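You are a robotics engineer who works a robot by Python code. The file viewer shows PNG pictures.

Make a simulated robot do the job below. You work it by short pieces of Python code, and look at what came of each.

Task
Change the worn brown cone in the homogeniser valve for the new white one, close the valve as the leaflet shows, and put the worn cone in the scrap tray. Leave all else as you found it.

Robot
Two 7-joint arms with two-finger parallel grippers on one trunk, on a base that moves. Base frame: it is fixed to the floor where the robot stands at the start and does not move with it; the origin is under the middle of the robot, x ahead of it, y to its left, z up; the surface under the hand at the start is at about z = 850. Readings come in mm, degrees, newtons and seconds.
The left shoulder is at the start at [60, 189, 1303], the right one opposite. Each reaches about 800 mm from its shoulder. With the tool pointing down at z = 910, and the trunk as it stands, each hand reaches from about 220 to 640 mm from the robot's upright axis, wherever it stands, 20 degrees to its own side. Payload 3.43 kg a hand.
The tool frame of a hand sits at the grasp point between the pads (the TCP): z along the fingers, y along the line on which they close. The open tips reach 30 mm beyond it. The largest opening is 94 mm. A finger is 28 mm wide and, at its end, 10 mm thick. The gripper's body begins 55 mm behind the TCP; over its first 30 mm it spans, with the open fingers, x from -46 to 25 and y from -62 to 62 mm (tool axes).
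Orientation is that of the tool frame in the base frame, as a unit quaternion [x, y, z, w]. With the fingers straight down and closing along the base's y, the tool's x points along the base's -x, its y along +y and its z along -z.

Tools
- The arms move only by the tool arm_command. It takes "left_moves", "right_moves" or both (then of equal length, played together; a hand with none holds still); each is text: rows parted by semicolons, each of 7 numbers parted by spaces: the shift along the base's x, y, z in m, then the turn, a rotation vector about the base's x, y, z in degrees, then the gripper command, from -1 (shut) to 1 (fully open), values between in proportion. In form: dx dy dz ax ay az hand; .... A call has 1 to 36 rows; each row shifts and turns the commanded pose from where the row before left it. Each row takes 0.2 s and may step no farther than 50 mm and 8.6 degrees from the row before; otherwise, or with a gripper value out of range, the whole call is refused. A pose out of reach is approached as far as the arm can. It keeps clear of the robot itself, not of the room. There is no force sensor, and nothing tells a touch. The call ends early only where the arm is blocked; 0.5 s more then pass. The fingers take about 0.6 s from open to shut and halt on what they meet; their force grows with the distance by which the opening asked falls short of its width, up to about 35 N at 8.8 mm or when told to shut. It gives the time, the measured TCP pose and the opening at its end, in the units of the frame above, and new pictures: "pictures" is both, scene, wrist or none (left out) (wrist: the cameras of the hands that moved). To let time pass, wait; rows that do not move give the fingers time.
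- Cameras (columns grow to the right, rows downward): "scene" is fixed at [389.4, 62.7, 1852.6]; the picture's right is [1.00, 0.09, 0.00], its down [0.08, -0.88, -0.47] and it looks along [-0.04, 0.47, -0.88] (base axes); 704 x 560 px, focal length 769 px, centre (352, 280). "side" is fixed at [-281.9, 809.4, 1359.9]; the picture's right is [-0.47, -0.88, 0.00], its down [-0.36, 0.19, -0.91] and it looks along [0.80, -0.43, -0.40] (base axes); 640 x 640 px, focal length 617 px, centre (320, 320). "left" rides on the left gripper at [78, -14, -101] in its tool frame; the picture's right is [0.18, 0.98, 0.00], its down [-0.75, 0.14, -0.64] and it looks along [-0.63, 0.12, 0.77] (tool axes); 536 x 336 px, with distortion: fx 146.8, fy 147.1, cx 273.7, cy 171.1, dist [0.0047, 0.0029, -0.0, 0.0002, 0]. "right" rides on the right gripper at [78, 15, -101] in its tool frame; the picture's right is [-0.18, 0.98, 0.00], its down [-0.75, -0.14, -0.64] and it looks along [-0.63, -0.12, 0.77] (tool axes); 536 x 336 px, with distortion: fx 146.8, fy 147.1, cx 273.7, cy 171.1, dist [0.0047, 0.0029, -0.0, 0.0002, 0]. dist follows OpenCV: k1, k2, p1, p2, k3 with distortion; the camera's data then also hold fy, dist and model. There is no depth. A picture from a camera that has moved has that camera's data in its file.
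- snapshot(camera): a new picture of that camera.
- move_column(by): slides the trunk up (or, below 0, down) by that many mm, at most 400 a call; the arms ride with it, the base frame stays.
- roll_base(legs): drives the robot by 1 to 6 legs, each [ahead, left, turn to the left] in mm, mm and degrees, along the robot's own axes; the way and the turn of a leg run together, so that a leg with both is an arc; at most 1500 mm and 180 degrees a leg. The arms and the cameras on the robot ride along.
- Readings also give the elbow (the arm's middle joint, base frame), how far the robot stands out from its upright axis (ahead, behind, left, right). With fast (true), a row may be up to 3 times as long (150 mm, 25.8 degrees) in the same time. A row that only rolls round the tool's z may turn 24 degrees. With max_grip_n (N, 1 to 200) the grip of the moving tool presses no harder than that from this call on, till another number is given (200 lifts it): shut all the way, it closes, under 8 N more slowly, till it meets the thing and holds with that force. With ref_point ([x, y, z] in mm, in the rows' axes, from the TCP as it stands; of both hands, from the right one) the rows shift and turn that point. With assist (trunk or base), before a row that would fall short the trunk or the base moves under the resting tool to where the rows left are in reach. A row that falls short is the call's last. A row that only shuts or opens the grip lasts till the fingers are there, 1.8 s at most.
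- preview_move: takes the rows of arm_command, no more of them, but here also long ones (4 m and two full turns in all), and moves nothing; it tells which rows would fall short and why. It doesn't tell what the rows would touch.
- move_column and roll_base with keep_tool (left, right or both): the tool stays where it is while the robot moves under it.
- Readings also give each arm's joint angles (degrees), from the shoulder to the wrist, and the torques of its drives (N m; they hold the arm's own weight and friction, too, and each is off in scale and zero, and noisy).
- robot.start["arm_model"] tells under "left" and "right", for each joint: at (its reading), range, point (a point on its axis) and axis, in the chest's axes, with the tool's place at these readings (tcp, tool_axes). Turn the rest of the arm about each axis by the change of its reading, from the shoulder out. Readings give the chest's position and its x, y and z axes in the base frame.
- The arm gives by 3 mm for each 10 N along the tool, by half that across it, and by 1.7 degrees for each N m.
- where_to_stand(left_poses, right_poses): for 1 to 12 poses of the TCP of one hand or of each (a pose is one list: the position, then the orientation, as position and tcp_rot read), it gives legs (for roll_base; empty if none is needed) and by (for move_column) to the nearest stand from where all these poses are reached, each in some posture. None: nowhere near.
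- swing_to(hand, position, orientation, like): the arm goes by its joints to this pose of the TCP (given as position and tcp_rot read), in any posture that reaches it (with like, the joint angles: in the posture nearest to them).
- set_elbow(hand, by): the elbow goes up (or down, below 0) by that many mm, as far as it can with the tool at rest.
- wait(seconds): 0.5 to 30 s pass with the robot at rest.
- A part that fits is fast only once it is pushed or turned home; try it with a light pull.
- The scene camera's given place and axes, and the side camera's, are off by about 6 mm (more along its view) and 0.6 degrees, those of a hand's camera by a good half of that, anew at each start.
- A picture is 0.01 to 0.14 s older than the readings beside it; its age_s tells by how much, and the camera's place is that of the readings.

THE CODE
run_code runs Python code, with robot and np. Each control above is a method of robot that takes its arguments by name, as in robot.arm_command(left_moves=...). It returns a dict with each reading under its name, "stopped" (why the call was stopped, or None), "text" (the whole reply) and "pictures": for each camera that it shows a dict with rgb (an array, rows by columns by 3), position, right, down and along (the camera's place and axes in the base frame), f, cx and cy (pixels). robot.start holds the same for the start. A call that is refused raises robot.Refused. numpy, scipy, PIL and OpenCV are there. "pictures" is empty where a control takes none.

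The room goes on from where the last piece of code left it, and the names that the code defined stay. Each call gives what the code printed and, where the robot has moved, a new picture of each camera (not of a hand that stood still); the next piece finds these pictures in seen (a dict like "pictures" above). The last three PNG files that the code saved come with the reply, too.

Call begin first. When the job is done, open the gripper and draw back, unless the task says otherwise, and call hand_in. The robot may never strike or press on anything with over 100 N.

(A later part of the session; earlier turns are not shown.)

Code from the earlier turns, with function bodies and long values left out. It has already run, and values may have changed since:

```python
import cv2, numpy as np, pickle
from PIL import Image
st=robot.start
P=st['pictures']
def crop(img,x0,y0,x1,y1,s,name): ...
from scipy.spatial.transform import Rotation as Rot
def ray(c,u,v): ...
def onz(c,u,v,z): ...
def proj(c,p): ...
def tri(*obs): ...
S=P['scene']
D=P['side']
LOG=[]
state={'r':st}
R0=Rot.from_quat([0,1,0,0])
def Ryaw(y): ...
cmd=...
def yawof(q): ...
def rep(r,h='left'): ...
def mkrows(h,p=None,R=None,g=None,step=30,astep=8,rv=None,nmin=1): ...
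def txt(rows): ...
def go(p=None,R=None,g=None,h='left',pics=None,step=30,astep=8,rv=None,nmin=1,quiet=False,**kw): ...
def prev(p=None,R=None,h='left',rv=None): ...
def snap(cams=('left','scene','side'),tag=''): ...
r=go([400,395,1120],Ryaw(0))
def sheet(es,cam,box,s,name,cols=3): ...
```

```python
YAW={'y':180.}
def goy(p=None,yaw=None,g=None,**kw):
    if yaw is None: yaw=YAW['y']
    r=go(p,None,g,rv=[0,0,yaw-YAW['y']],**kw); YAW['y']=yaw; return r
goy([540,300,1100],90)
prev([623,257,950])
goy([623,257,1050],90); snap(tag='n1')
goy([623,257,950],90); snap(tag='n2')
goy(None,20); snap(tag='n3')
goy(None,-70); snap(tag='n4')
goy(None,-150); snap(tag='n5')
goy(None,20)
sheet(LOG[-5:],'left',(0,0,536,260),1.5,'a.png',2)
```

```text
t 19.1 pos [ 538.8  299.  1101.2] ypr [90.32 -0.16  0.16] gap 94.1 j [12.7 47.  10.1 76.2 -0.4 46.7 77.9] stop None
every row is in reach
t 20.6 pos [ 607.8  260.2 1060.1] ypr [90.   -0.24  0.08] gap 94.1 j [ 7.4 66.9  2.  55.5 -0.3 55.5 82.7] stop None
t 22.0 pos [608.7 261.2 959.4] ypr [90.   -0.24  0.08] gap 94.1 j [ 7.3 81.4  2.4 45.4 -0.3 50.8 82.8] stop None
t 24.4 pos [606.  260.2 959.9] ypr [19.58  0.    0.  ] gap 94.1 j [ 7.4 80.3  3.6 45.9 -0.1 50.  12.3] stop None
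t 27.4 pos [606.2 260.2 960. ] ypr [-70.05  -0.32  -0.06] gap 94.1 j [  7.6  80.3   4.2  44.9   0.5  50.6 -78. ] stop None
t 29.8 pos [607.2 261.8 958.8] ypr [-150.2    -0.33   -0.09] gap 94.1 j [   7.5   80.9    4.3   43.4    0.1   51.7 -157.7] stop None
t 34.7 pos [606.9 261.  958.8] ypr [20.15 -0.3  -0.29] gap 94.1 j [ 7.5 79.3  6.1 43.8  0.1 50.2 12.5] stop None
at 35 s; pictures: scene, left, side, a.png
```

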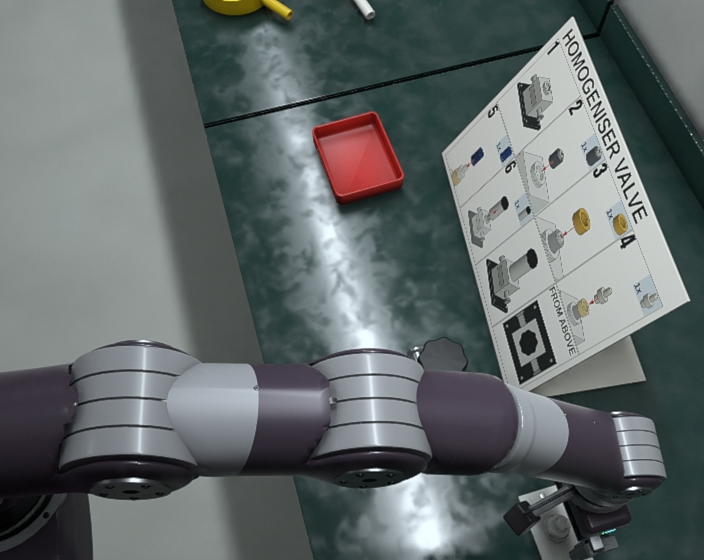

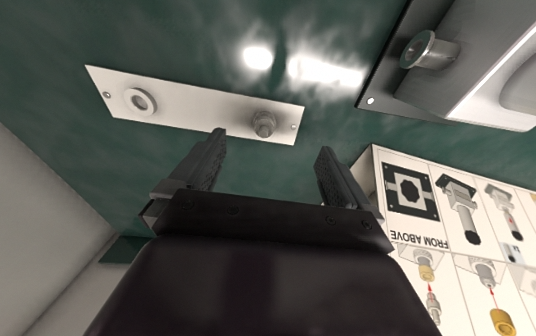

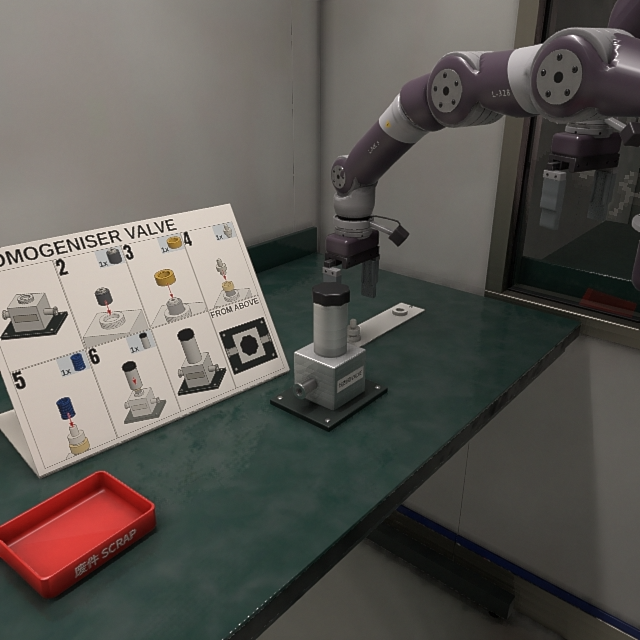

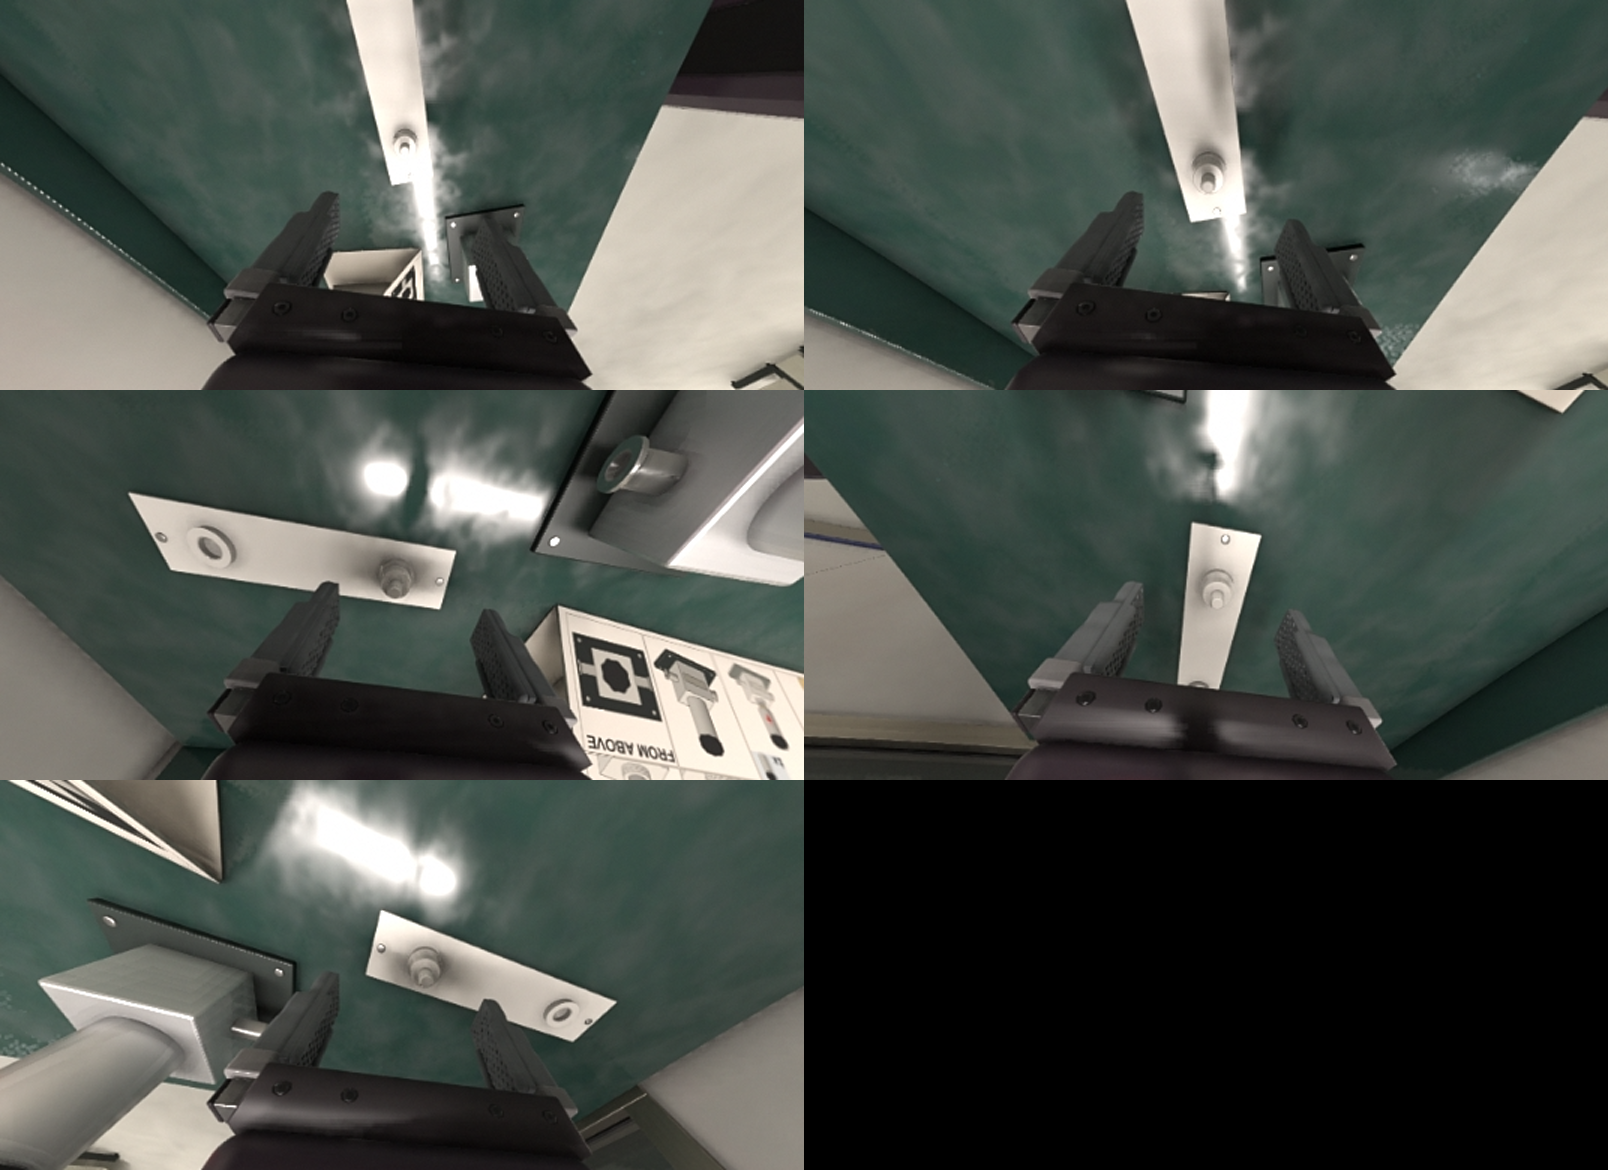

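```python
print(state['r']['text'])
for i,e in enumerate(LOG):
    c=e['left']; r=e['r']; Rt=Rot.from_quat(r['left_tcp_rot'])
    print(i,e['tag'],r['left_position'],Rt.inv().apply(c['position']-np.array(r['left_position'])),Rt.inv().apply(c['along'])*100,Rt.inv().apply(c['right'])*100)
LM={'A':[394.6,438.5,859],'B':[440.2,321,859],'C':[530,355,859],'D':[485,473,859]}
LM['C']=onz(S,481.3,442.3,859)+[0,-4,0]; LM['D']=np.array(LM['A'])+LM['C']-LM['B']
LM['s1']=onz(S,542.3,495.7,853)+[0,-4,0]
LM['k1']=onz(S,518.5,496.7,852)+[0,-4,0]; LM['k2']=onz(S,561.7,483,852)+[0,-4,0]
print(LM)
def patches(keys,items,name,w=9,s=8,LMd=None,camf=None):
    rows=[]
    for lab,c in items:
        row=[]
        for k in keys:
            u,v=proj(c,LM[k]); im=cv2.copyMakeBorder(c['rgb'],50,50,50,50,cv2.BORDER_CONSTANT)
            ok=(0<u<c['rgb'].shape[1] and 0<v<c['rgb'].shape[0])
            if ok:
                iu,iv=int(round(u)),int(round(v))
                p=cv2.resize(im[iv+50-w:iv+50+w+1,iu+50-w:iu+50+w+1],None,fx=s,fy=s,interpolation=cv2.INTER_CUBIC).copy()
                cv2.drawMarker(p,(int((u-iu+w+.5)*s),int((v-iv+w+.5)*s)),(255,0,0),cv2.MARKER_CROSS,8,1)
                cv2.putText(p,lab+k,(2,12),0,.45,(255,255,0),1)
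            else: p=np.zeros(((2*w+1)*s,(2*w+1)*s,3),np.uint8)
            row.append(p)
        rows.append(np.vstack(row))
    Image.fromarray(np.hstack(rows)).save(name)
patches(list(LM),[(str(i),e['left']) for i,e in enumerate(LOG)],'a.png',s=6)
```

```text
t: 34.7
left_position: [606.9, 261.0, 958.8]
left_tcp_rot: [-0.175, 0.985, -0.002, 0.003]
left_finger_gap: 94.1
left_joint angles: [7.5, 79.3, 6.1, 43.8, 0.1, 50.2, 12.5]
left_joint torques: [0.92, -17.47, -10.04, -4.32, 0.23, -0.04, 0.27]
left_elbow: [372.8, 229.2, 1313.9]
right_position: [349.4, 23.1, 1141.7]
right_tcp_rot: [0.0, 1.0, -0.001, -0.001]
right_finger_gap: 93.9
right_joint angles: [-36.4, 19.2, 19.8, 107.6, -0.1, 33.5, 36.5]
right_joint torques: [-0.35, -12.4, -10.08, -2.77, -0.02, 0.01, -0.07]
right_elbow: [203.3, -84.0, 1554.8]
left joints allow a turn about the tool's z of: [180.0, -160.0]
trunk travel left (down, up): [-875.0, 115.0]
robot x, y, heading: [-0.6, 0.5, 0.1]
stands out: [656.0, 230.0, 325.0, 279.0]
chest position: [2.6, 2.1, 1302.2]
chest axes: [[1.0, 0.0, -0.0021], [0.0, 1.0, -0.0008], [0.0021, 0.0008, 1.0]]
0 start [358.4, 474.0, 1145.3] [  79.5   -15.   -100.54] [-63.13  11.7   76.66] [18.32 98.31  0.09]
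1  [398.6, 393.8, 1121.2] [  78.7   -14.9  -100.31] [-63.04  11.89  76.71] [18.35 98.3  -0.17]
2 cap0 [460.8, 392.5, 1090.8] [  79.2   -14.8  -100.45] [-63.2   11.7   76.62] [18.32 98.3   0.09]
3 cap-60 [460.7, 392.5, 1090.5] [ 79.25 -16.85 -99.71] [-63.03  12.03  76.7 ] [18.44 98.28 -0.25]
4 cap-120 [459.8, 393.6, 1091.7] [  76.17  -15.16 -100.15] [-63.06  12.02  76.67] [18.46 98.29 -0.22]
5 cap60 [459.0, 394.3, 1091.4] [  77.65  -15.06 -100.57] [-63.14  11.97  76.62] [18.54 98.26 -0.06]
6 cap120 [458.8, 394.6, 1092.3] [  77.57  -14.33 -100.45] [-63.1   11.84  76.68] [18.51 98.27  0.05]
7 cap180 [459.1, 393.5, 1091.8] [  77.19  -14.6  -101.08] [-63.01  11.93  76.72] [18.41 98.29 -0.17]
8 n1 [607.8, 260.2, 1060.1] [  77.38  -12.36 -100.15] [-62.94  11.77  76.81] [18.26 98.32 -0.11]
9 n2 [608.7, 261.2, 959.4] [ 77.78 -13.46 -99.75] [-62.99  11.79  76.76] [18.38 98.3  -0.02]
10 n3 [606.0, 260.2, 959.9] [ 77.61 -15.59 -98.6 ] [-63.31  11.8   76.5 ] [18.5  98.27  0.15]
11 n4 [606.2, 260.2, 960.0] [ 77.92 -15.23 -98.62] [-63.19  11.55  76.64] [18.35 98.3   0.32]
12 n5 [607.2, 261.8, 958.8] [  77.38  -13.36 -101.63] [-63.21  11.85  76.57] [18.28 98.31 -0.12]
{'A': [394.6, 438.5, 859], 'B': [440.2, 321, 859], 'C': array([534.21, 357.06, 859.  ]), 'D': array([488.61, 474.56, 859.  ]), 's1': array([613.42, 295.78, 853.  ]), 'k1': array([583.24, 292.13, 852.  ]), 'k2': array([639.08, 314.43, 852.  ])}
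at 35 s; pictures: a.png
```

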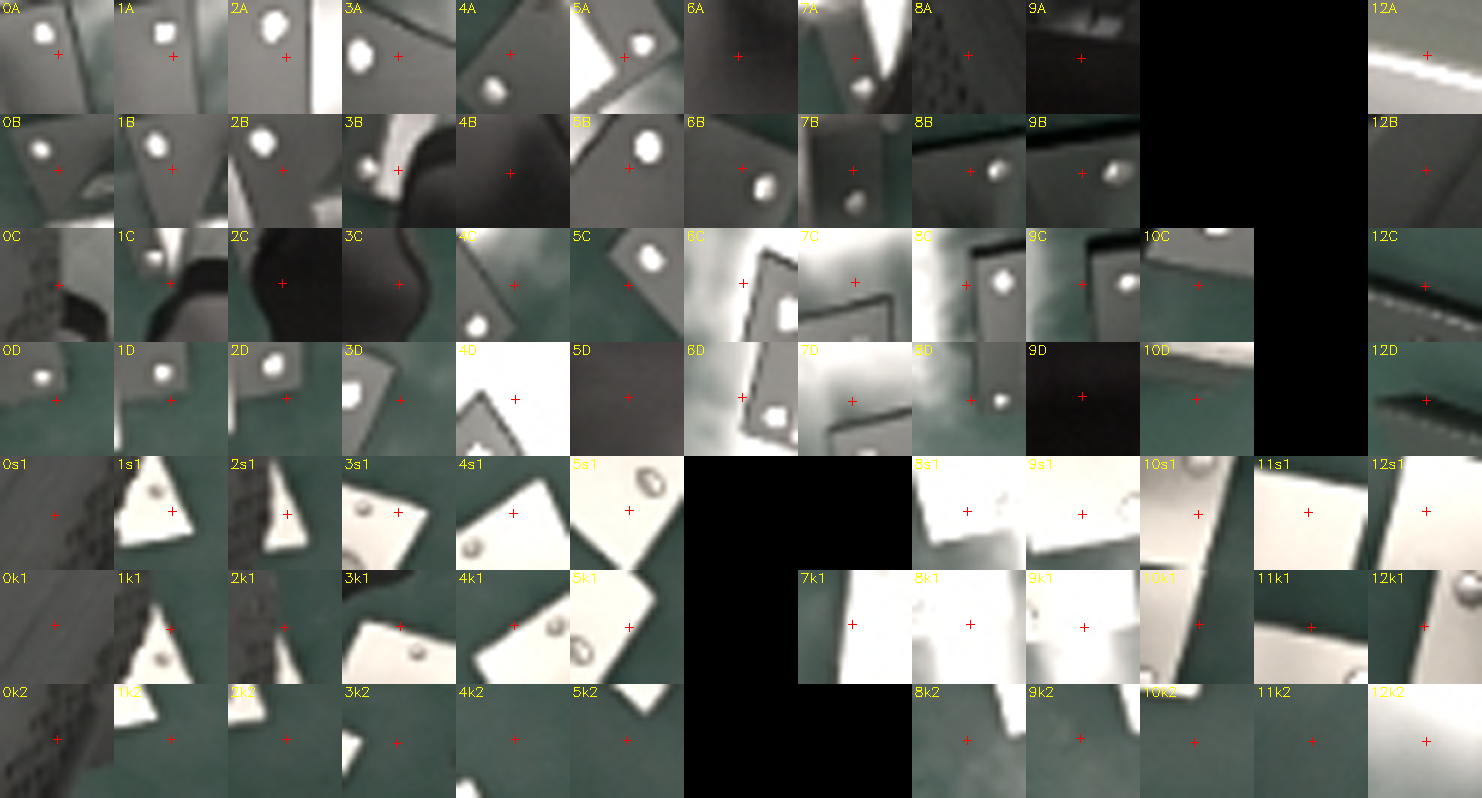

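```python
from scipy import ndimage as ndi
from scipy.optimize import least_squares
def blob(c,uv,w=9,sig=1.3):
    g=c['rgb'].astype(float).mean(2)
    u,v=int(round(uv[0])),int(round(uv[1]))
    lo=ndi.gaussian_filter(g,sig)-ndi.gaussian_filter(g,sig*2.2)
    # blobness by hessian
    gs=ndi.gaussian_filter(g,sig); gy,gx=np.gradient(gs); gyy,gyx=np.gradient(gy); gxy,gxx=np.gradient(gx)
    det=(gxx*gyy-gxy**2)*(gxx+gyy<0)
    p=det[v-w:v+w+1,u-w:u+w+1]; j,i=np.unravel_index(p.argmax(),p.shape); u+=i-w; v+=j-w
    q=g[v-3:v+4,u-3:u+4]; bg=np.median(np.r_[q[0],q[-1],q[:,0],q[:,-1]]); wt=np.clip(q-bg-0.2*(q.max()-bg),0,None)
    yy,xx=np.mgrid[-3:4,-3:4]; wt=wt*(xx**2+yy**2<=10)
    return np.array([u+(wt*xx).sum()/wt.sum(),v+(wt*yy).sum()/wt.sum()])
vis={'A':[0,1,2,3,4,5],'B':[0,1,2,5,6,8,9],'C':[4,5,6,7,8,9,10,12],'D':[0,1,2,3,4,6,7,8,12]}
first={'A':[0,1,2,3,4,5],'B':[0,1,2,5,6,8,9],'C':[4,5,8,9],'D':[0,1,2,6,8]}
OBS={}
for k in first:
    o=[(LOG[i]['left'],*blob(LOG[i]['left'],proj(LOG[i]['left'],LM[k]),8)) for i in first[k]]
    p,res=tri(*o); print(k,p,res); LM[k]=p
    for i in vis[k]: OBS[(k,i)]=blob(LOG[i]['left'],proj(LOG[i]['left'],LM[k]),4)
    o=[(LOG[i]['left'],*OBS[(k,i)]) for i in vis[k]]
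    p,res=tri(*o); print(k,p,res); LM[k]=p
for k in ['s1','k1','k2']: LM[k]=LM[k]+[-14,-5,0]
patches(list(LM),[(str(i),e['left']) for i,e in enumerate(LOG)],'a.png',s=6)
```

```text
A [387.  432.2 865.3] [1.0, 0.8, 1.3, 0.5, 0.5, 2.3]
A [387.  432.2 865.3] [1.0, 0.8, 1.3, 0.5, 0.5, 2.3]
B [432.4 316.9 861.7] [1.9, 1.9, 2.2, 1.7, 3.3, 0.4, 1.2]
B [432.4 316.9 861.7] [1.9, 1.9, 2.2, 1.7, 3.3, 0.4, 1.2]
C [521.2 350.6 863. ] [2.7, 1.6, 0.5, 1.2]
C [520.7 351.2 861.1] [3.1, 1.9, 2.9, 2.5, 0.6, 1.0, 3.5, 0.5]
D [475.8 466.9 863.9] [0.9, 1.3, 2.4, 3.5, 1.3]
D [475.3 466.7 863.4] [0.6, 0.7, 2.3, 1.7, 1.9, 3.8, 2.6, 1.8, 2.3]
at 35 s; pictures: a.png
```

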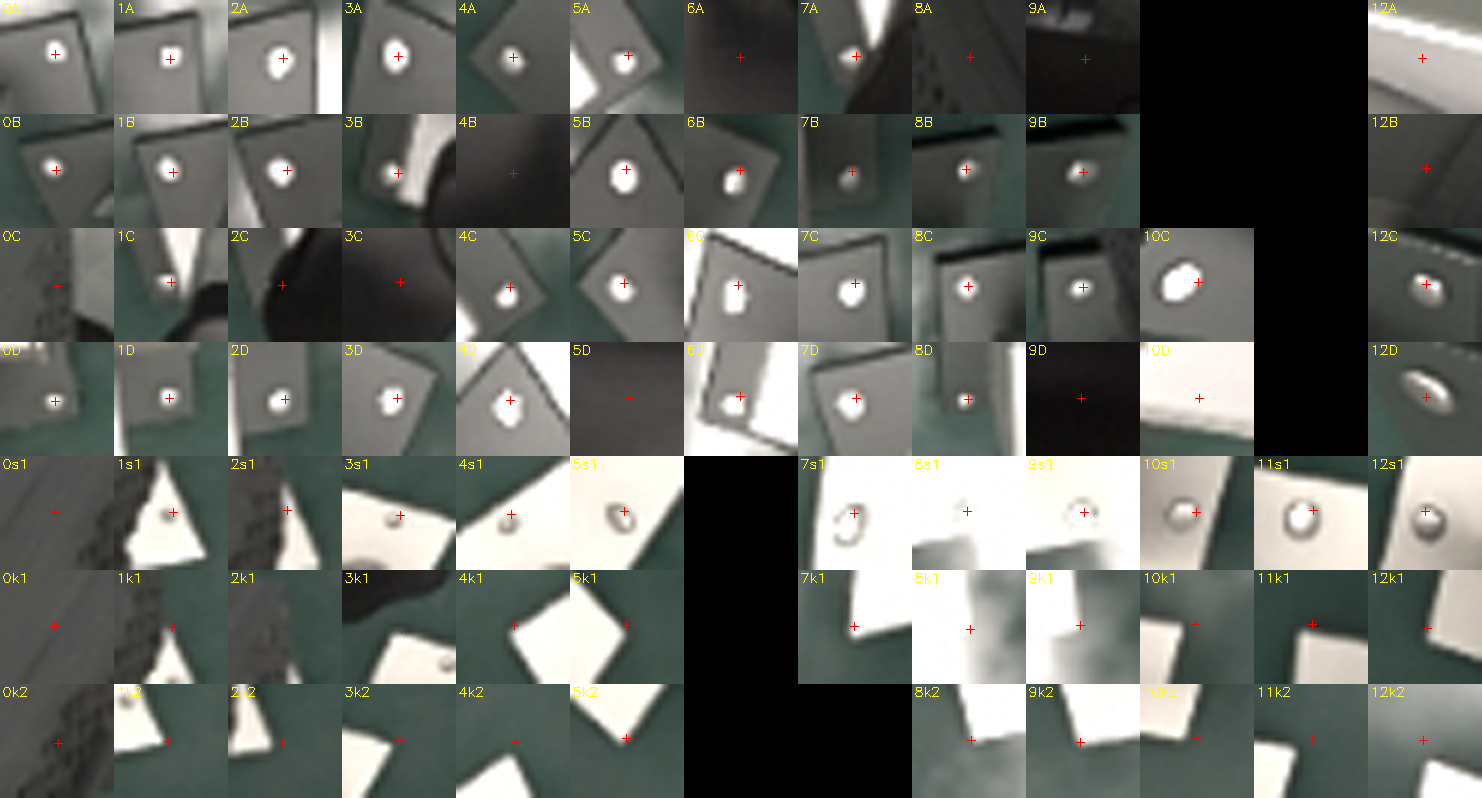

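```python
def corner(c,uv,w=3):
    g=cv2.cvtColor(c['rgb'],cv2.COLOR_RGB2GRAY).astype(np.float32)
    p=np.array([[uv]],np.float32)
    for ww in (w+1,w): p=cv2.cornerSubPix(g,p,(ww,ww),(-1,-1),(3,50,0.001))
    return p[0,0].astype(float)
LM['k3']=onz(LOG[10]['left'],85,68,851); LM['k4']=onz(LOG[10]['left'],113,120,851)
LM['L1']=np.array([558,411,853.]); LM['L2']=np.array([457,818,853.]); LM['L3']=np.array([702,448,1118.])
LM['k1']=LM['k1']+[0,-2,0]; LM['k2']=LM['k2']+[0,-2,0]
patches(['k1','k2','k3','k4','L1','L2','L3'],[(str(i),e['left']) for i,e in enumerate(LOG)],'a.png',s=6)
```

```text
at 35 s; pictures: a.png
```

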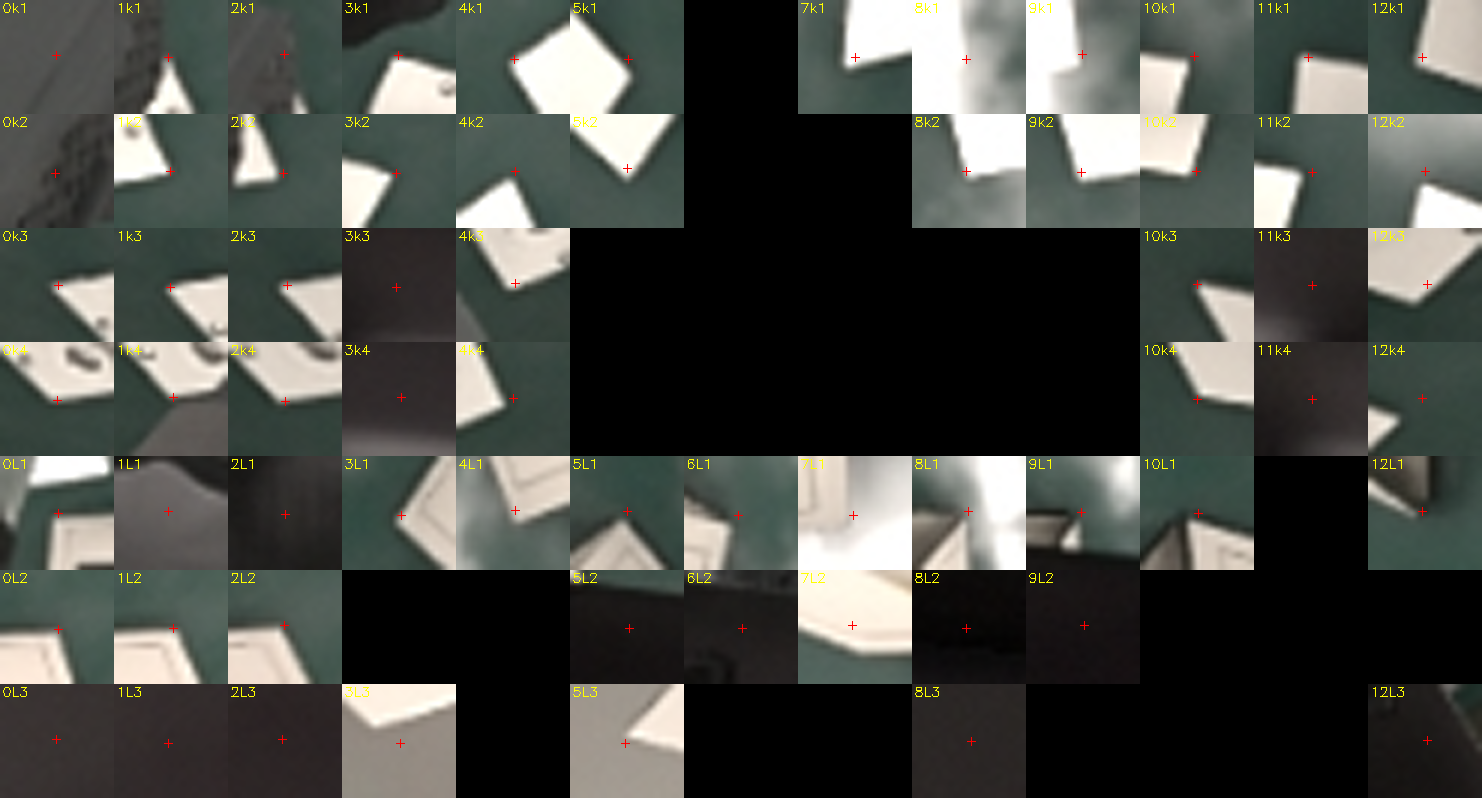

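```python
cv={'k1':[3,4,5,7,10,11,12],'k2':[1,3,4,5,8,9,10,11,12],'k3':[0,1,2,4,10,12],'k4':[4,10,12],'L1':[0,3,4,5,6,10],'L2':[0,1,2],'L3':[3,5]}
for k in cv:
    for i in cv[k]:
        c=LOG[i]['left']; uv=proj(c,LM[k])
        if (k,i)==('k4',12): uv=uv+[-4,3]
        if (k,i)==('L3',3): uv=uv+[-4,-3]
        OBS[(k,i)]=corner(c,uv)
S=LOG[0]['scene'];D=LOG[0]['side']
for k,uv in {'A':(382.5,375),'B':(411.5,463),'C':(481.3,442.3)}.items(): OBS[(k,'scene')]=blob(S,uv,3,1.8)
for k,uv in {'A':(327.5,420.5),'B':(377.5,387),'D':(279.6,397.6)}.items(): OBS[(k,'side')]=blob(D,uv,3)
for k,uv in {'k1':(518.5,496.7),'k2':(561.7,483),'L1':(509,402),'L2':(442,153),'L3':(689,300)}.items(): OBS[(k,'scene')]=corner(S,uv)
for k,uv in {'k3':(424.5,309.5),'k4':(401,302.3),'L1':(289.5,371),'L2':(39,477),'L3':(229.5,203.5)}.items(): OBS[(k,'side')]=corner(D,uv,2)
def adj(c,x):
    M=np.array([c['right'],c['down'],c['along']]).T
    u,s,vt=np.linalg.svd(M); M=u@vt
    M2=M@Rot.from_rotvec(np.radians(x[3:6])).as_matrix()
    d=dict(c); d['position']=np.array(c['position'])+M@x[:3]; d['right'],d['down'],d['along']=M2.T
    return d
MNT_p=np.array([78,-14.3,-100.5]); 
al=np.array([-63.1,11.83,76.67]); al/=np.linalg.norm(al); ri=np.array([18.4,98.29,-0.03]); ri-=al*(ri@al); ri/=np.linalg.norm(ri); dn=np.cross(al,ri)
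def camfromtcp(c,r):
    Rt=Rot.from_quat(r['left_tcp_rot']); d=dict(c); d['position']=np.array(r['left_position'])+Rt.apply(MNT_p)
    d['right'],d['down'],d['along']=Rt.apply(ri),Rt.apply(dn),Rt.apply(al); return d
def BA(mode,pv=False,sp=0.6,sa=0.12):
    keys=sorted({k for k,i in OBS}); views=sorted({i for k,i in OBS if isinstance(i,int)})
    def unpack(x):
        L={k:x[18+3*j:21+3*j] for j,k in enumerate(keys)}; o=18+3*len(keys)
        C={'scene':adj(S,x[6:12]),'side':adj(D,x[12:18])}
        for j,i in enumerate(views):
            c=LOG[i]['left'] if mode=='cam' else camfromtcp(LOG[i]['left'],LOG[i]['r'])
            C[i]=adj(c,x[:6]+(x[o+6*j:o+6*j+6] if pv else 0))
        return L,C,x[o:]
    def f(x):
        L,C,e=unpack(x); r=[(proj(C[i],L[k])-uv)/0.3 for (k,i),uv in OBS.items()]
        pr=[x[:3]/3,x[3:6]/.4,x[6:9]/6,x[9:12]/.6,x[12:15]/6,x[15:18]/.6]
        if pv: pr.append((e.reshape(-1,6)/([sp]*3+[sa]*3)).ravel())
        return np.concatenate(r+pr)
    x0=np.r_[np.zeros(18),np.concatenate([LM[k] for k in keys]),np.zeros(6*len(views) if pv else 0)]
    s=least_squares(f,x0,loss='soft_l1'); L,C,e=unpack(s.x)
    rr=f(s.x)[:2*len(OBS)]*.3
    print(mode,pv,'rms px',np.sqrt((rr**2).mean()),'med',np.median(abs(rr)),'\nmount',s.x[:6],'\nscene',s.x[6:12],'\nside',s.x[12:18])
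    for k in keys: print(k,L[k],end='; ')
    print(); 
    return s.x,L,C,rr
for m in ['cam','tcp']:
    x,L,C,rr=BA(m)
x,L,C,rr=BA('cam',True)
print(x[18+3*len(L):].reshape(-1,6))
print([(k,r.round(1)) for k,r in zip(OBS,rr.reshape(-1,2)) if abs(r).max()>0.6])
```

```text
cam False rms px 0.3723408619521519 med 0.21539297417674422 
mount [ 1.45 -0.41 -0.33  0.3   0.02 -0.05] 
scene [-7.46 -0.06  1.37 -0.5  -0.26  0.33] 
side [-3.59 -0.91  2.08 -0.21  0.42 -0.2 ]
A [385.46 433.64 858.16]; B [430.81 315.97 858.67]; C [520.59 350.54 858.57]; D [474.88 468.23 858.92]; L1 [558.41 410.62 853.26]; L2 [455.42 818.26 852.06]; L3 [ 705.32  448.17 1113.08]; k1 [568.85 285.96 851.28]; k2 [624.27 307.6  851.64]; k3 [662.19  44.04 852.77]; k4 [717.99  64.78 852.95]; 
tcp False rms px 0.30997033316295064 med 0.13903772402809977 
mount [ 0.72  0.94 -0.96  0.32  0.06 -0.01] 
scene [-14.43   2.94   4.02  -0.32   0.16   0.13] 
side [-4.35 -1.69  4.72 -0.14  0.46  0.03]
A [386.82 433.83 860.14]; B [431.63 316.6  860.55]; C [520.71 351.25 860.89]; D [476.05 468.22 861.04]; L1 [558.41 411.07 856.56]; L2 [456.34 817.16 855.75]; L3 [ 703.29  447.62 1115.72]; k1 [569.11 286.89 853.62]; k2 [624.97 308.19 854.03]; k3 [661.51  44.96 854.96]; k4 [717.41  65.33 854.24]; 
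cam True rms px 0.11487532897818774 med 0.06331065843667716 
mount [ 1.04 -0.7  -0.3   0.25  0.09 -0.04] 
scene [-6.15  1.44  0.19 -0.41 -0.34  0.32] 
side [-2.55 -2.88  2.07 -0.31  0.37 -0.15]
A [385.49 433.7  858.62]; B [430.99 315.86 858.51]; C [520.34 350.41 858.78]; D [474.81 467.98 859.01]; L1 [558.19 410.69 853.74]; L2 [454.96 818.29 853.36]; L3 [ 705.65  447.99 1113.31]; k1 [568.72 286.09 851.39]; k2 [624.36 307.52 851.72]; k3 [662.16  44.35 852.55]; k4 [718.19  64.83 851.98]; 
[[ 0.16  0.15  0.04 -0.04  0.04 -0.02]
 [-0.06  0.19  0.24 -0.08 -0.04 -0.02]
 [ 0.19 -0.02  0.05 -0.    0.11 -0.  ]
 [-0.11  0.22 -0.18 -0.01  0.01  0.02]
 [-0.66 -0.11 -0.34  0.03 -0.1  -0.03]
 [-0.   -0.37 -0.26  0.07 -0.03  0.12]
 [ 0.44 -0.34 -0.1   0.09  0.09  0.07]
 [-0.02 -0.04  0.26 -0.03 -0.04  0.02]
 [-0.31  0.03  0.05 -0.01 -0.07 -0.04]
 [-0.13 -0.21 -0.05  0.04 -0.02  0.01]
 [ 0.57  0.3  -0.49 -0.01  0.01  0.01]
 [ 0.24  0.5   0.17 -0.07  0.03  0.02]
 [-0.28 -0.3   0.74  0.04  0.02 -0.36]]
[]
at 35 s; pictures: none, as the robot has not moved
```

```python
_cft=camfromtcp
def camavg(c,r):
    a=_cft(c,r); d=dict(c)
    d['position']=(a['position']+np.array(c['position']))/2
    for k in ('right','down','along'): d[k]=(a[k]+np.array(c[k]))/2
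    return d
camfromtcp=camavg
X,L,CAM,rr=BA('avg',True,0.45,0.09)
print(X[18+3*len(L):].reshape(-1,6).std(0))
V=np.mean([L[k] for k in 'ABCD'],0); print(V)
def cal(e,cam):
    if cam=='left': return adj(camavg(e['left'],e['r']),X[:6])
    return adj(e[cam],X[6:12] if cam=='scene' else X[12:18])
def circ(c,r,z,n=60):
    t=np.linspace(0,2*np.pi,n); return np.c_[c[0]+r*np.cos(t),c[1]+r*np.sin(t),np.full(n,z)]
def view(c,ctr,w,s,curves=(),h=None,gain=1):
    h=h or w
    u,v=np.round(proj(c,ctr)).astype(int); im=cv2.copyMakeBorder(c['rgb'],300,300,300,300,cv2.BORDER_CONSTANT)
    p=im[v+300-h:v+300+h,u+300-w:u+300+w]
    if gain!=1: p=(255*(p/255.)**(1/gain)).astype(np.uint8)
    p=cv2.resize(p,None,fx=s,fy=s,interpolation=cv2.INTER_CUBIC).copy()
    for cu in curves:
        q=(proj(c,cu)-[u-w,v-h]+.5)*s-.5
        for a in q: cv2.circle(p,(int(round(a[0])),int(round(a[1]))),1,(255,0,0),-1)
    return p
def grid(ims,name,cols=3):
    H=max(i.shape[0] for i in ims);W=max(i.shape[1] for i in ims)
    ims=[cv2.copyMakeBorder(i,0,H-i.shape[0],0,W-i.shape[1],cv2.BORDER_CONSTANT) for i in ims]
    while len(ims)%cols: ims.append(np.zeros_like(ims[0]))
    Image.fromarray(np.vstack([np.hstack(ims[i:i+cols]) for i in range(0,len(ims),cols)])).save(name)
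Sc,Dc=CAM['scene'],CAM['side']
print('cap top',tri((Sc,442.6,359.3),(Dc,330.7,289)))
print('cone top',tri((Sc,562,522.5),(Dc,353,319.5)))
cu=[circ(V,27,1035),circ(V,27,1018),circ(V,24,940)]
grid([view(Sc,[*V[:2],990],60,4,cu),view(Dc,[*V[:2],990],60,4,cu)]+[view(CAM[i],[*V[:2],1010],40,6,cu,gain=1.5) for i in (2,3,5,7)],'a.png')
N=np.array([611,253.])
cu=[circ(N,6,893,16),circ(N,12,877,24),circ(N,16,860,30)]
grid([view(Sc,[*N,875],24,10,cu),view(Dc,[*N,875],24,10,cu)]+[view(CAM[i],[*N,875],24,10,cu) for i in (9,10,11,12)],'b.png')
```

```text
avg True rms px 0.11922461506193742 med 0.06704205946154218 
mount [ 0.86 -0.27 -0.32  0.27  0.08 -0.04] 
scene [-7.37  1.38  1.49 -0.41 -0.25  0.28] 
side [-3.06 -3.2   3.45 -0.29  0.38 -0.14]
A [386.08 433.75 859.34]; B [431.44 316.12 859.35]; C [520.68 350.67 859.65]; D [475.33 468.01 859.7 ]; L1 [558.47 410.82 854.66]; L2 [455.51 817.8  854.12]; L3 [ 705.31  448.09 1113.86]; k1 [568.97 286.43 852.26]; k2 [624.62 307.82 852.56]; k3 [662.05  45.06 853.54]; k4 [717.98  65.48 852.94]; 
[0.16 0.16 0.16 0.04 0.04 0.07]
[453.38 392.14 859.51]
cap top (array([ 452.6,  392. , 1034.2]), [0.2, 0.2])
cone top (array([614.4, 250.6, 891.8]), [0.1, 0.1])
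at 35 s; pictures: a.png, b.png
```

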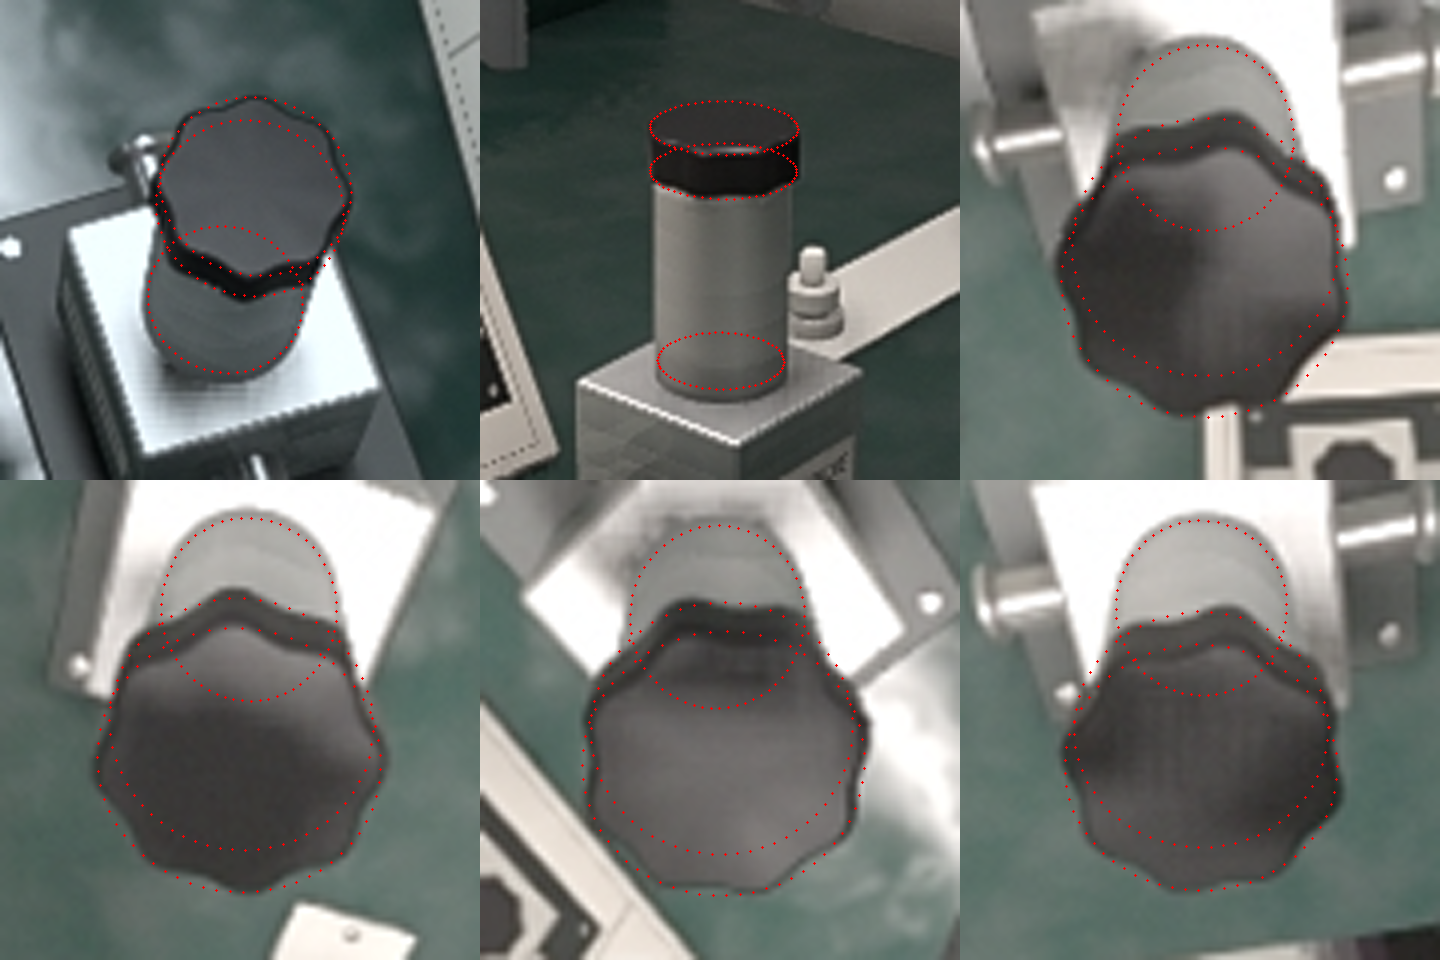

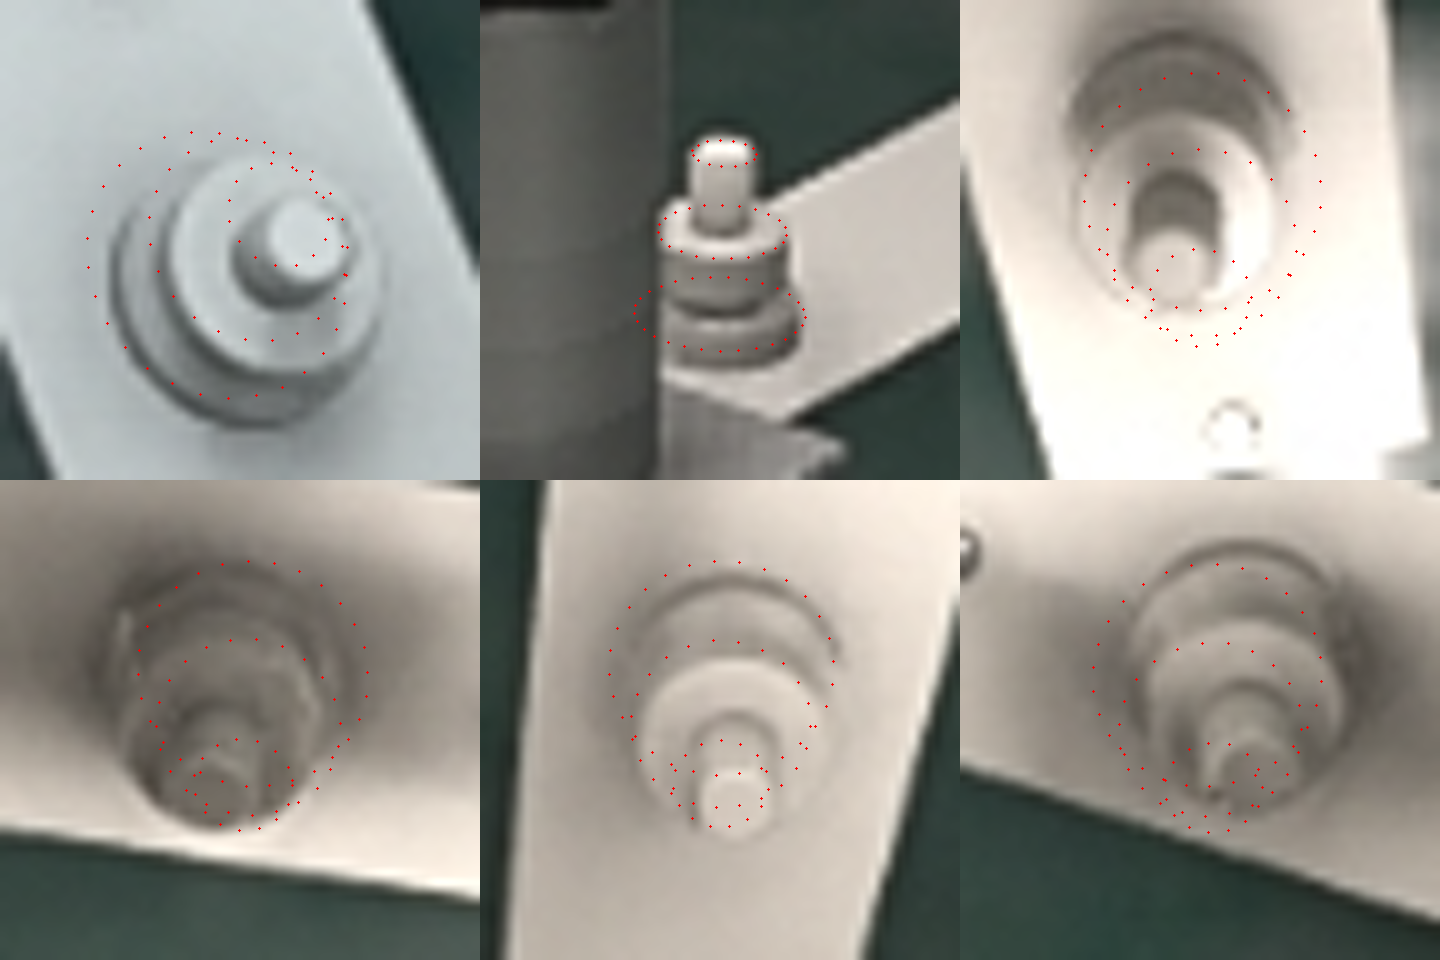

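```python
for u,v in [(375,70),(447,103),(470,167),(437,228),(362,252),(293,222),(303,95)]:
    p=onz(Sc,350+(u+.5)/4-.5,320+(v+.5)/4-.5,1034.3)-V; print(np.hypot(*p[:2]).round(1),(np.degrees(np.arctan2(p[1],p[0]))%45).round(1))
print('sock2',tri((CAM[10],140,103),(CAM[12],374.7,155.5),(Dc,399.7,309.5)))
for u,v in [(314,558),(260,350),(206,128)]: print('edge',onz(Sc,u,v,851))
Sx=cal(LOG[-1],'scene')
for u,v in [(313,126),(376,111),(404,183),(338,204)]: print('tray',onz(Sc,u,v,877))
q=list(Ryaw(20).as_quat())
print(robot.where_to_stand(left_poses=[[453,392,1160]+q,[453,392,980]+q,[614,251,885]+q,[672,98,885]+q,[672,98,1000]+q])['text'])
r=go([520,250,1090]); print(r['text'])
```

```text
27.1 1.6
27.3 42.7
26.9 43.8
26.6 42.4
28.6 39.4
30.8 43.4
27.5 5.1
sock2 (array([672.4, 100.5, 859. ]), [2.1, 1.1, 1.2])
edge [318.09 190.69 851.  ]
edge [213.35 459.22 851.  ]
edge [ 71.06 839.73 851.  ]
tray [248.69 836.9  877.  ]
tray [346.65 875.13 877.  ]
tray [398.94 738.92 877.  ]
tray [302.   692.96 877.  ]
legs: [[225.0, 0.0, 0.0]]
by: 0.0
t 37.0 pos [ 502.2  254.4 1098.7] ypr [19.92 -0.32 -0.17] gap 94.1 j [ 8.3 36.2 19.8 84.4  0.1 39.1 11.6] stop None
t: 37.0
left_position: [502.2, 254.4, 1098.7]
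left_tcp_rot: [-0.173, 0.985, -0.001, 0.003]
left_finger_gap: 94.1
left_joint angles: [8.3, 36.2, 19.8, 84.4, 0.1, 39.1, 11.6]
left_joint torques: [0.78, -13.82, -9.19, -3.61, 0.18, -0.07, 0.31]
left_elbow: [299.8, 222.5, 1493.0]
right_position: [349.0, 23.1, 1141.8]
right_tcp_rot: [0.0, 1.0, -0.001, -0.001]
right_finger_gap: 93.9
right_joint angles: [-36.4, 19.0, 20.5, 107.1, -0.1, 33.5, 36.5]
right_joint torques: [0.03, -11.95, -10.58, -3.09, -0.01, 0.05, -0.09]
right_elbow: [203.3, -84.0, 1554.8]
left joints allow a turn about the tool's z of: [180.0, -160.0]
trunk travel left (down, up): [-875.0, 115.0]
robot x, y, heading: [-0.6, 0.5, 0.1]
stands out: [551.0, 230.0, 317.0, 279.0]
chest position: [1.1, 1.1, 1302.7]
chest axes: [[1.0, 0.0, -0.0015], [0.0, 1.0, -0.0008], [0.0015, 0.0008, 1.0]]
at 37 s; pictures: scene, left, side
```

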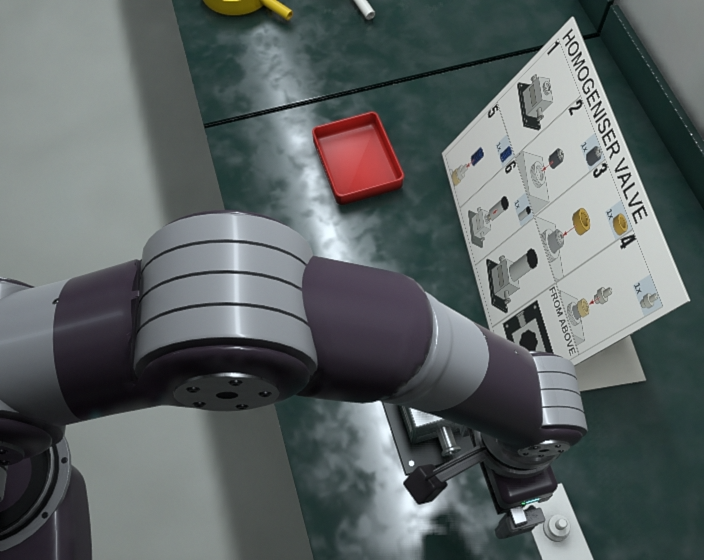

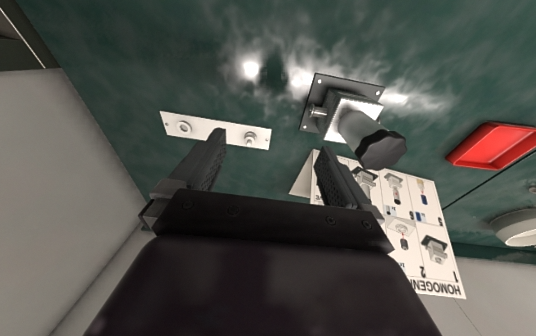

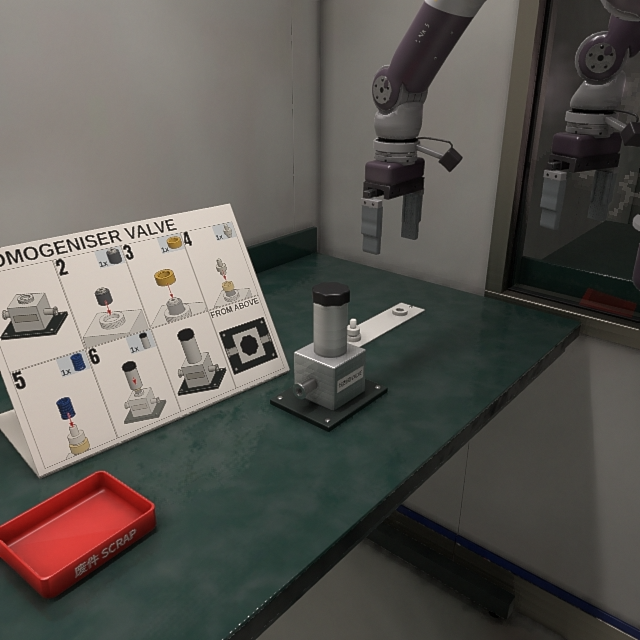

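```python
for u,v in [(579,326),(485,295),(319,254)]: print('bench end',onz(Dc,u,v,851))
cR=P['right']
for z in (150,250,350): print('base',z,[onz(cR,u,v,z).round() for u,v in [(240,44),(297,27),(222,10)]])
print('floor/wall',[onz(cR,u,v,0).round() for u,v in [(178,0),(215,57),(250,105)]])
print('floor/wall',[onz(Dc,u,v,0).round() for u,v in [(402,515),(640,622),(520,600),(500,622)]])
n=np.array([0.935,0.356]); t=np.array([-0.356,0.935])
for u,v in [(579,326),(485,295),(319,254)]: p=onz(Dc,u,v,851)[:2]; print(p@n,p@t)
sR=robot.snapshot(camera='right')['pictures']['right']
crop(sR['rgb'],0,0,536,336,2.5,'a.png')
```

```text
bench end [ 453.79 -178.39  851.  ]
bench end [ 668.02 -127.87  851.  ]
bench end [1098.32   59.43  851.  ]
base 150 [array([ 225., -146.,  150.]), array([216., 174., 150.]), array([  87., -192.,  150.])]
base 250 [array([ 229., -129.,  250.]), array([221., 162., 250.]), array([ 104., -171.,  250.])]
base 350 [array([ 234., -112.,  350.]), array([226., 149., 350.]), array([ 121., -150.,  350.])]
floor/wall [array([ -15., -449.,    0.]), array([ 250., -356.,    0.]), array([ 584., -213.,    0.])]
floor/wall [array([ 939., -157.,    0.]), array([ 321., -467.,    0.]), array([ 520., -244.,    0.]), array([ 494., -148.,    0.])]
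360.78395744063425 -328.3389642212963
579.073998161774 -357.36856346786004
1048.087701215874 -335.44027773755585
at 37 s; pictures: a.png
```

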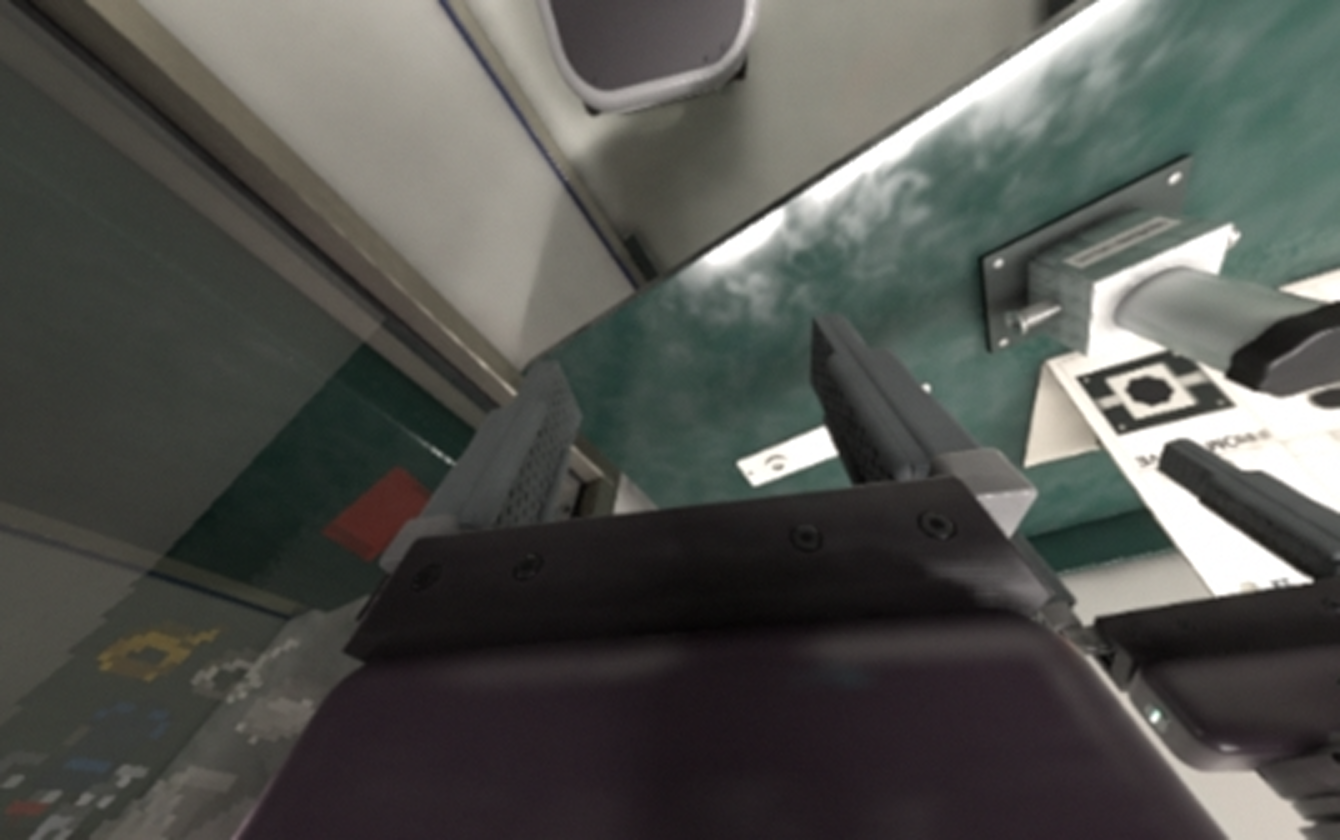

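```python
def meas(h='left'): return np.array(state['r'][h+'_position'],float)
cmd['left'][0]=meas()
prev([270,-100,1170],h='right')
r=go([270,-100,1170],h='right'); print(r['right_elbow'],r['stands out'])
r=go([440,250,1120])
r=robot.roll_base(legs=[[85,32,0]]); state['r']=r; print(r['text'])
cmd['left'][0]=meas(); cmd['right'][0]=meas('right')
```

```text
every row is in reach
t 39.0 pos [ 268.3 -101.8 1171.9] ypr [-0.    0.11 -0.11] gap 93.9 j [-23.1  -5.2  24.  133.6  -0.1  27.7  23.2] stop None
[122.4, -160.9, 1599.9] [551.0, 230.0, 317.0, 274.0]
t 40.4 pos [ 440.9  247.2 1120.6] ypr [20.04 -0.11 -0.02] gap 94.1 j [ 8.9 23.9 23.5 98.8  0.1 33.6 11. ] stop None
t: 42.0
left_position: [527.8, 283.4, 1119.1]
left_tcp_rot: [-0.173, 0.985, -0.001, -0.001]
left_finger_gap: 94.1
left_joint angles: [9.0, 24.0, 23.4, 98.7, 0.1, 33.7, 10.9]
left_joint torques: [0.99, -12.62, -8.22, -2.93, 0.27, -0.11, 0.27]
left_elbow: [348.0, 255.5, 1531.6]
right_position: [357.3, -67.2, 1171.0]
right_tcp_rot: [-0.001, 1.0, -0.001, -0.003]
right_finger_gap: 93.9
right_joint angles: [-23.0, -5.3, 24.6, 133.2, -0.1, 27.6, 23.1]
right_joint torques: [-0.99, -7.58, -7.67, -2.1, -0.1, 0.03, -0.03]
right_elbow: [209.0, -125.1, 1599.0]
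trunk travel left (down, up): [-876.0, 114.0]
robot x, y, heading: [85.0, 30.7, 0.1]
stands out: [493.0, 248.0, 314.0, 273.0]
chest position: [89.1, 34.7, 1302.7]
chest axes: [[1.0, 0.0, -0.0038], [0.0, 1.0, -0.0014], [0.0038, 0.0014, 1.0]]
at 42 s; pictures: scene, right, left, side
```

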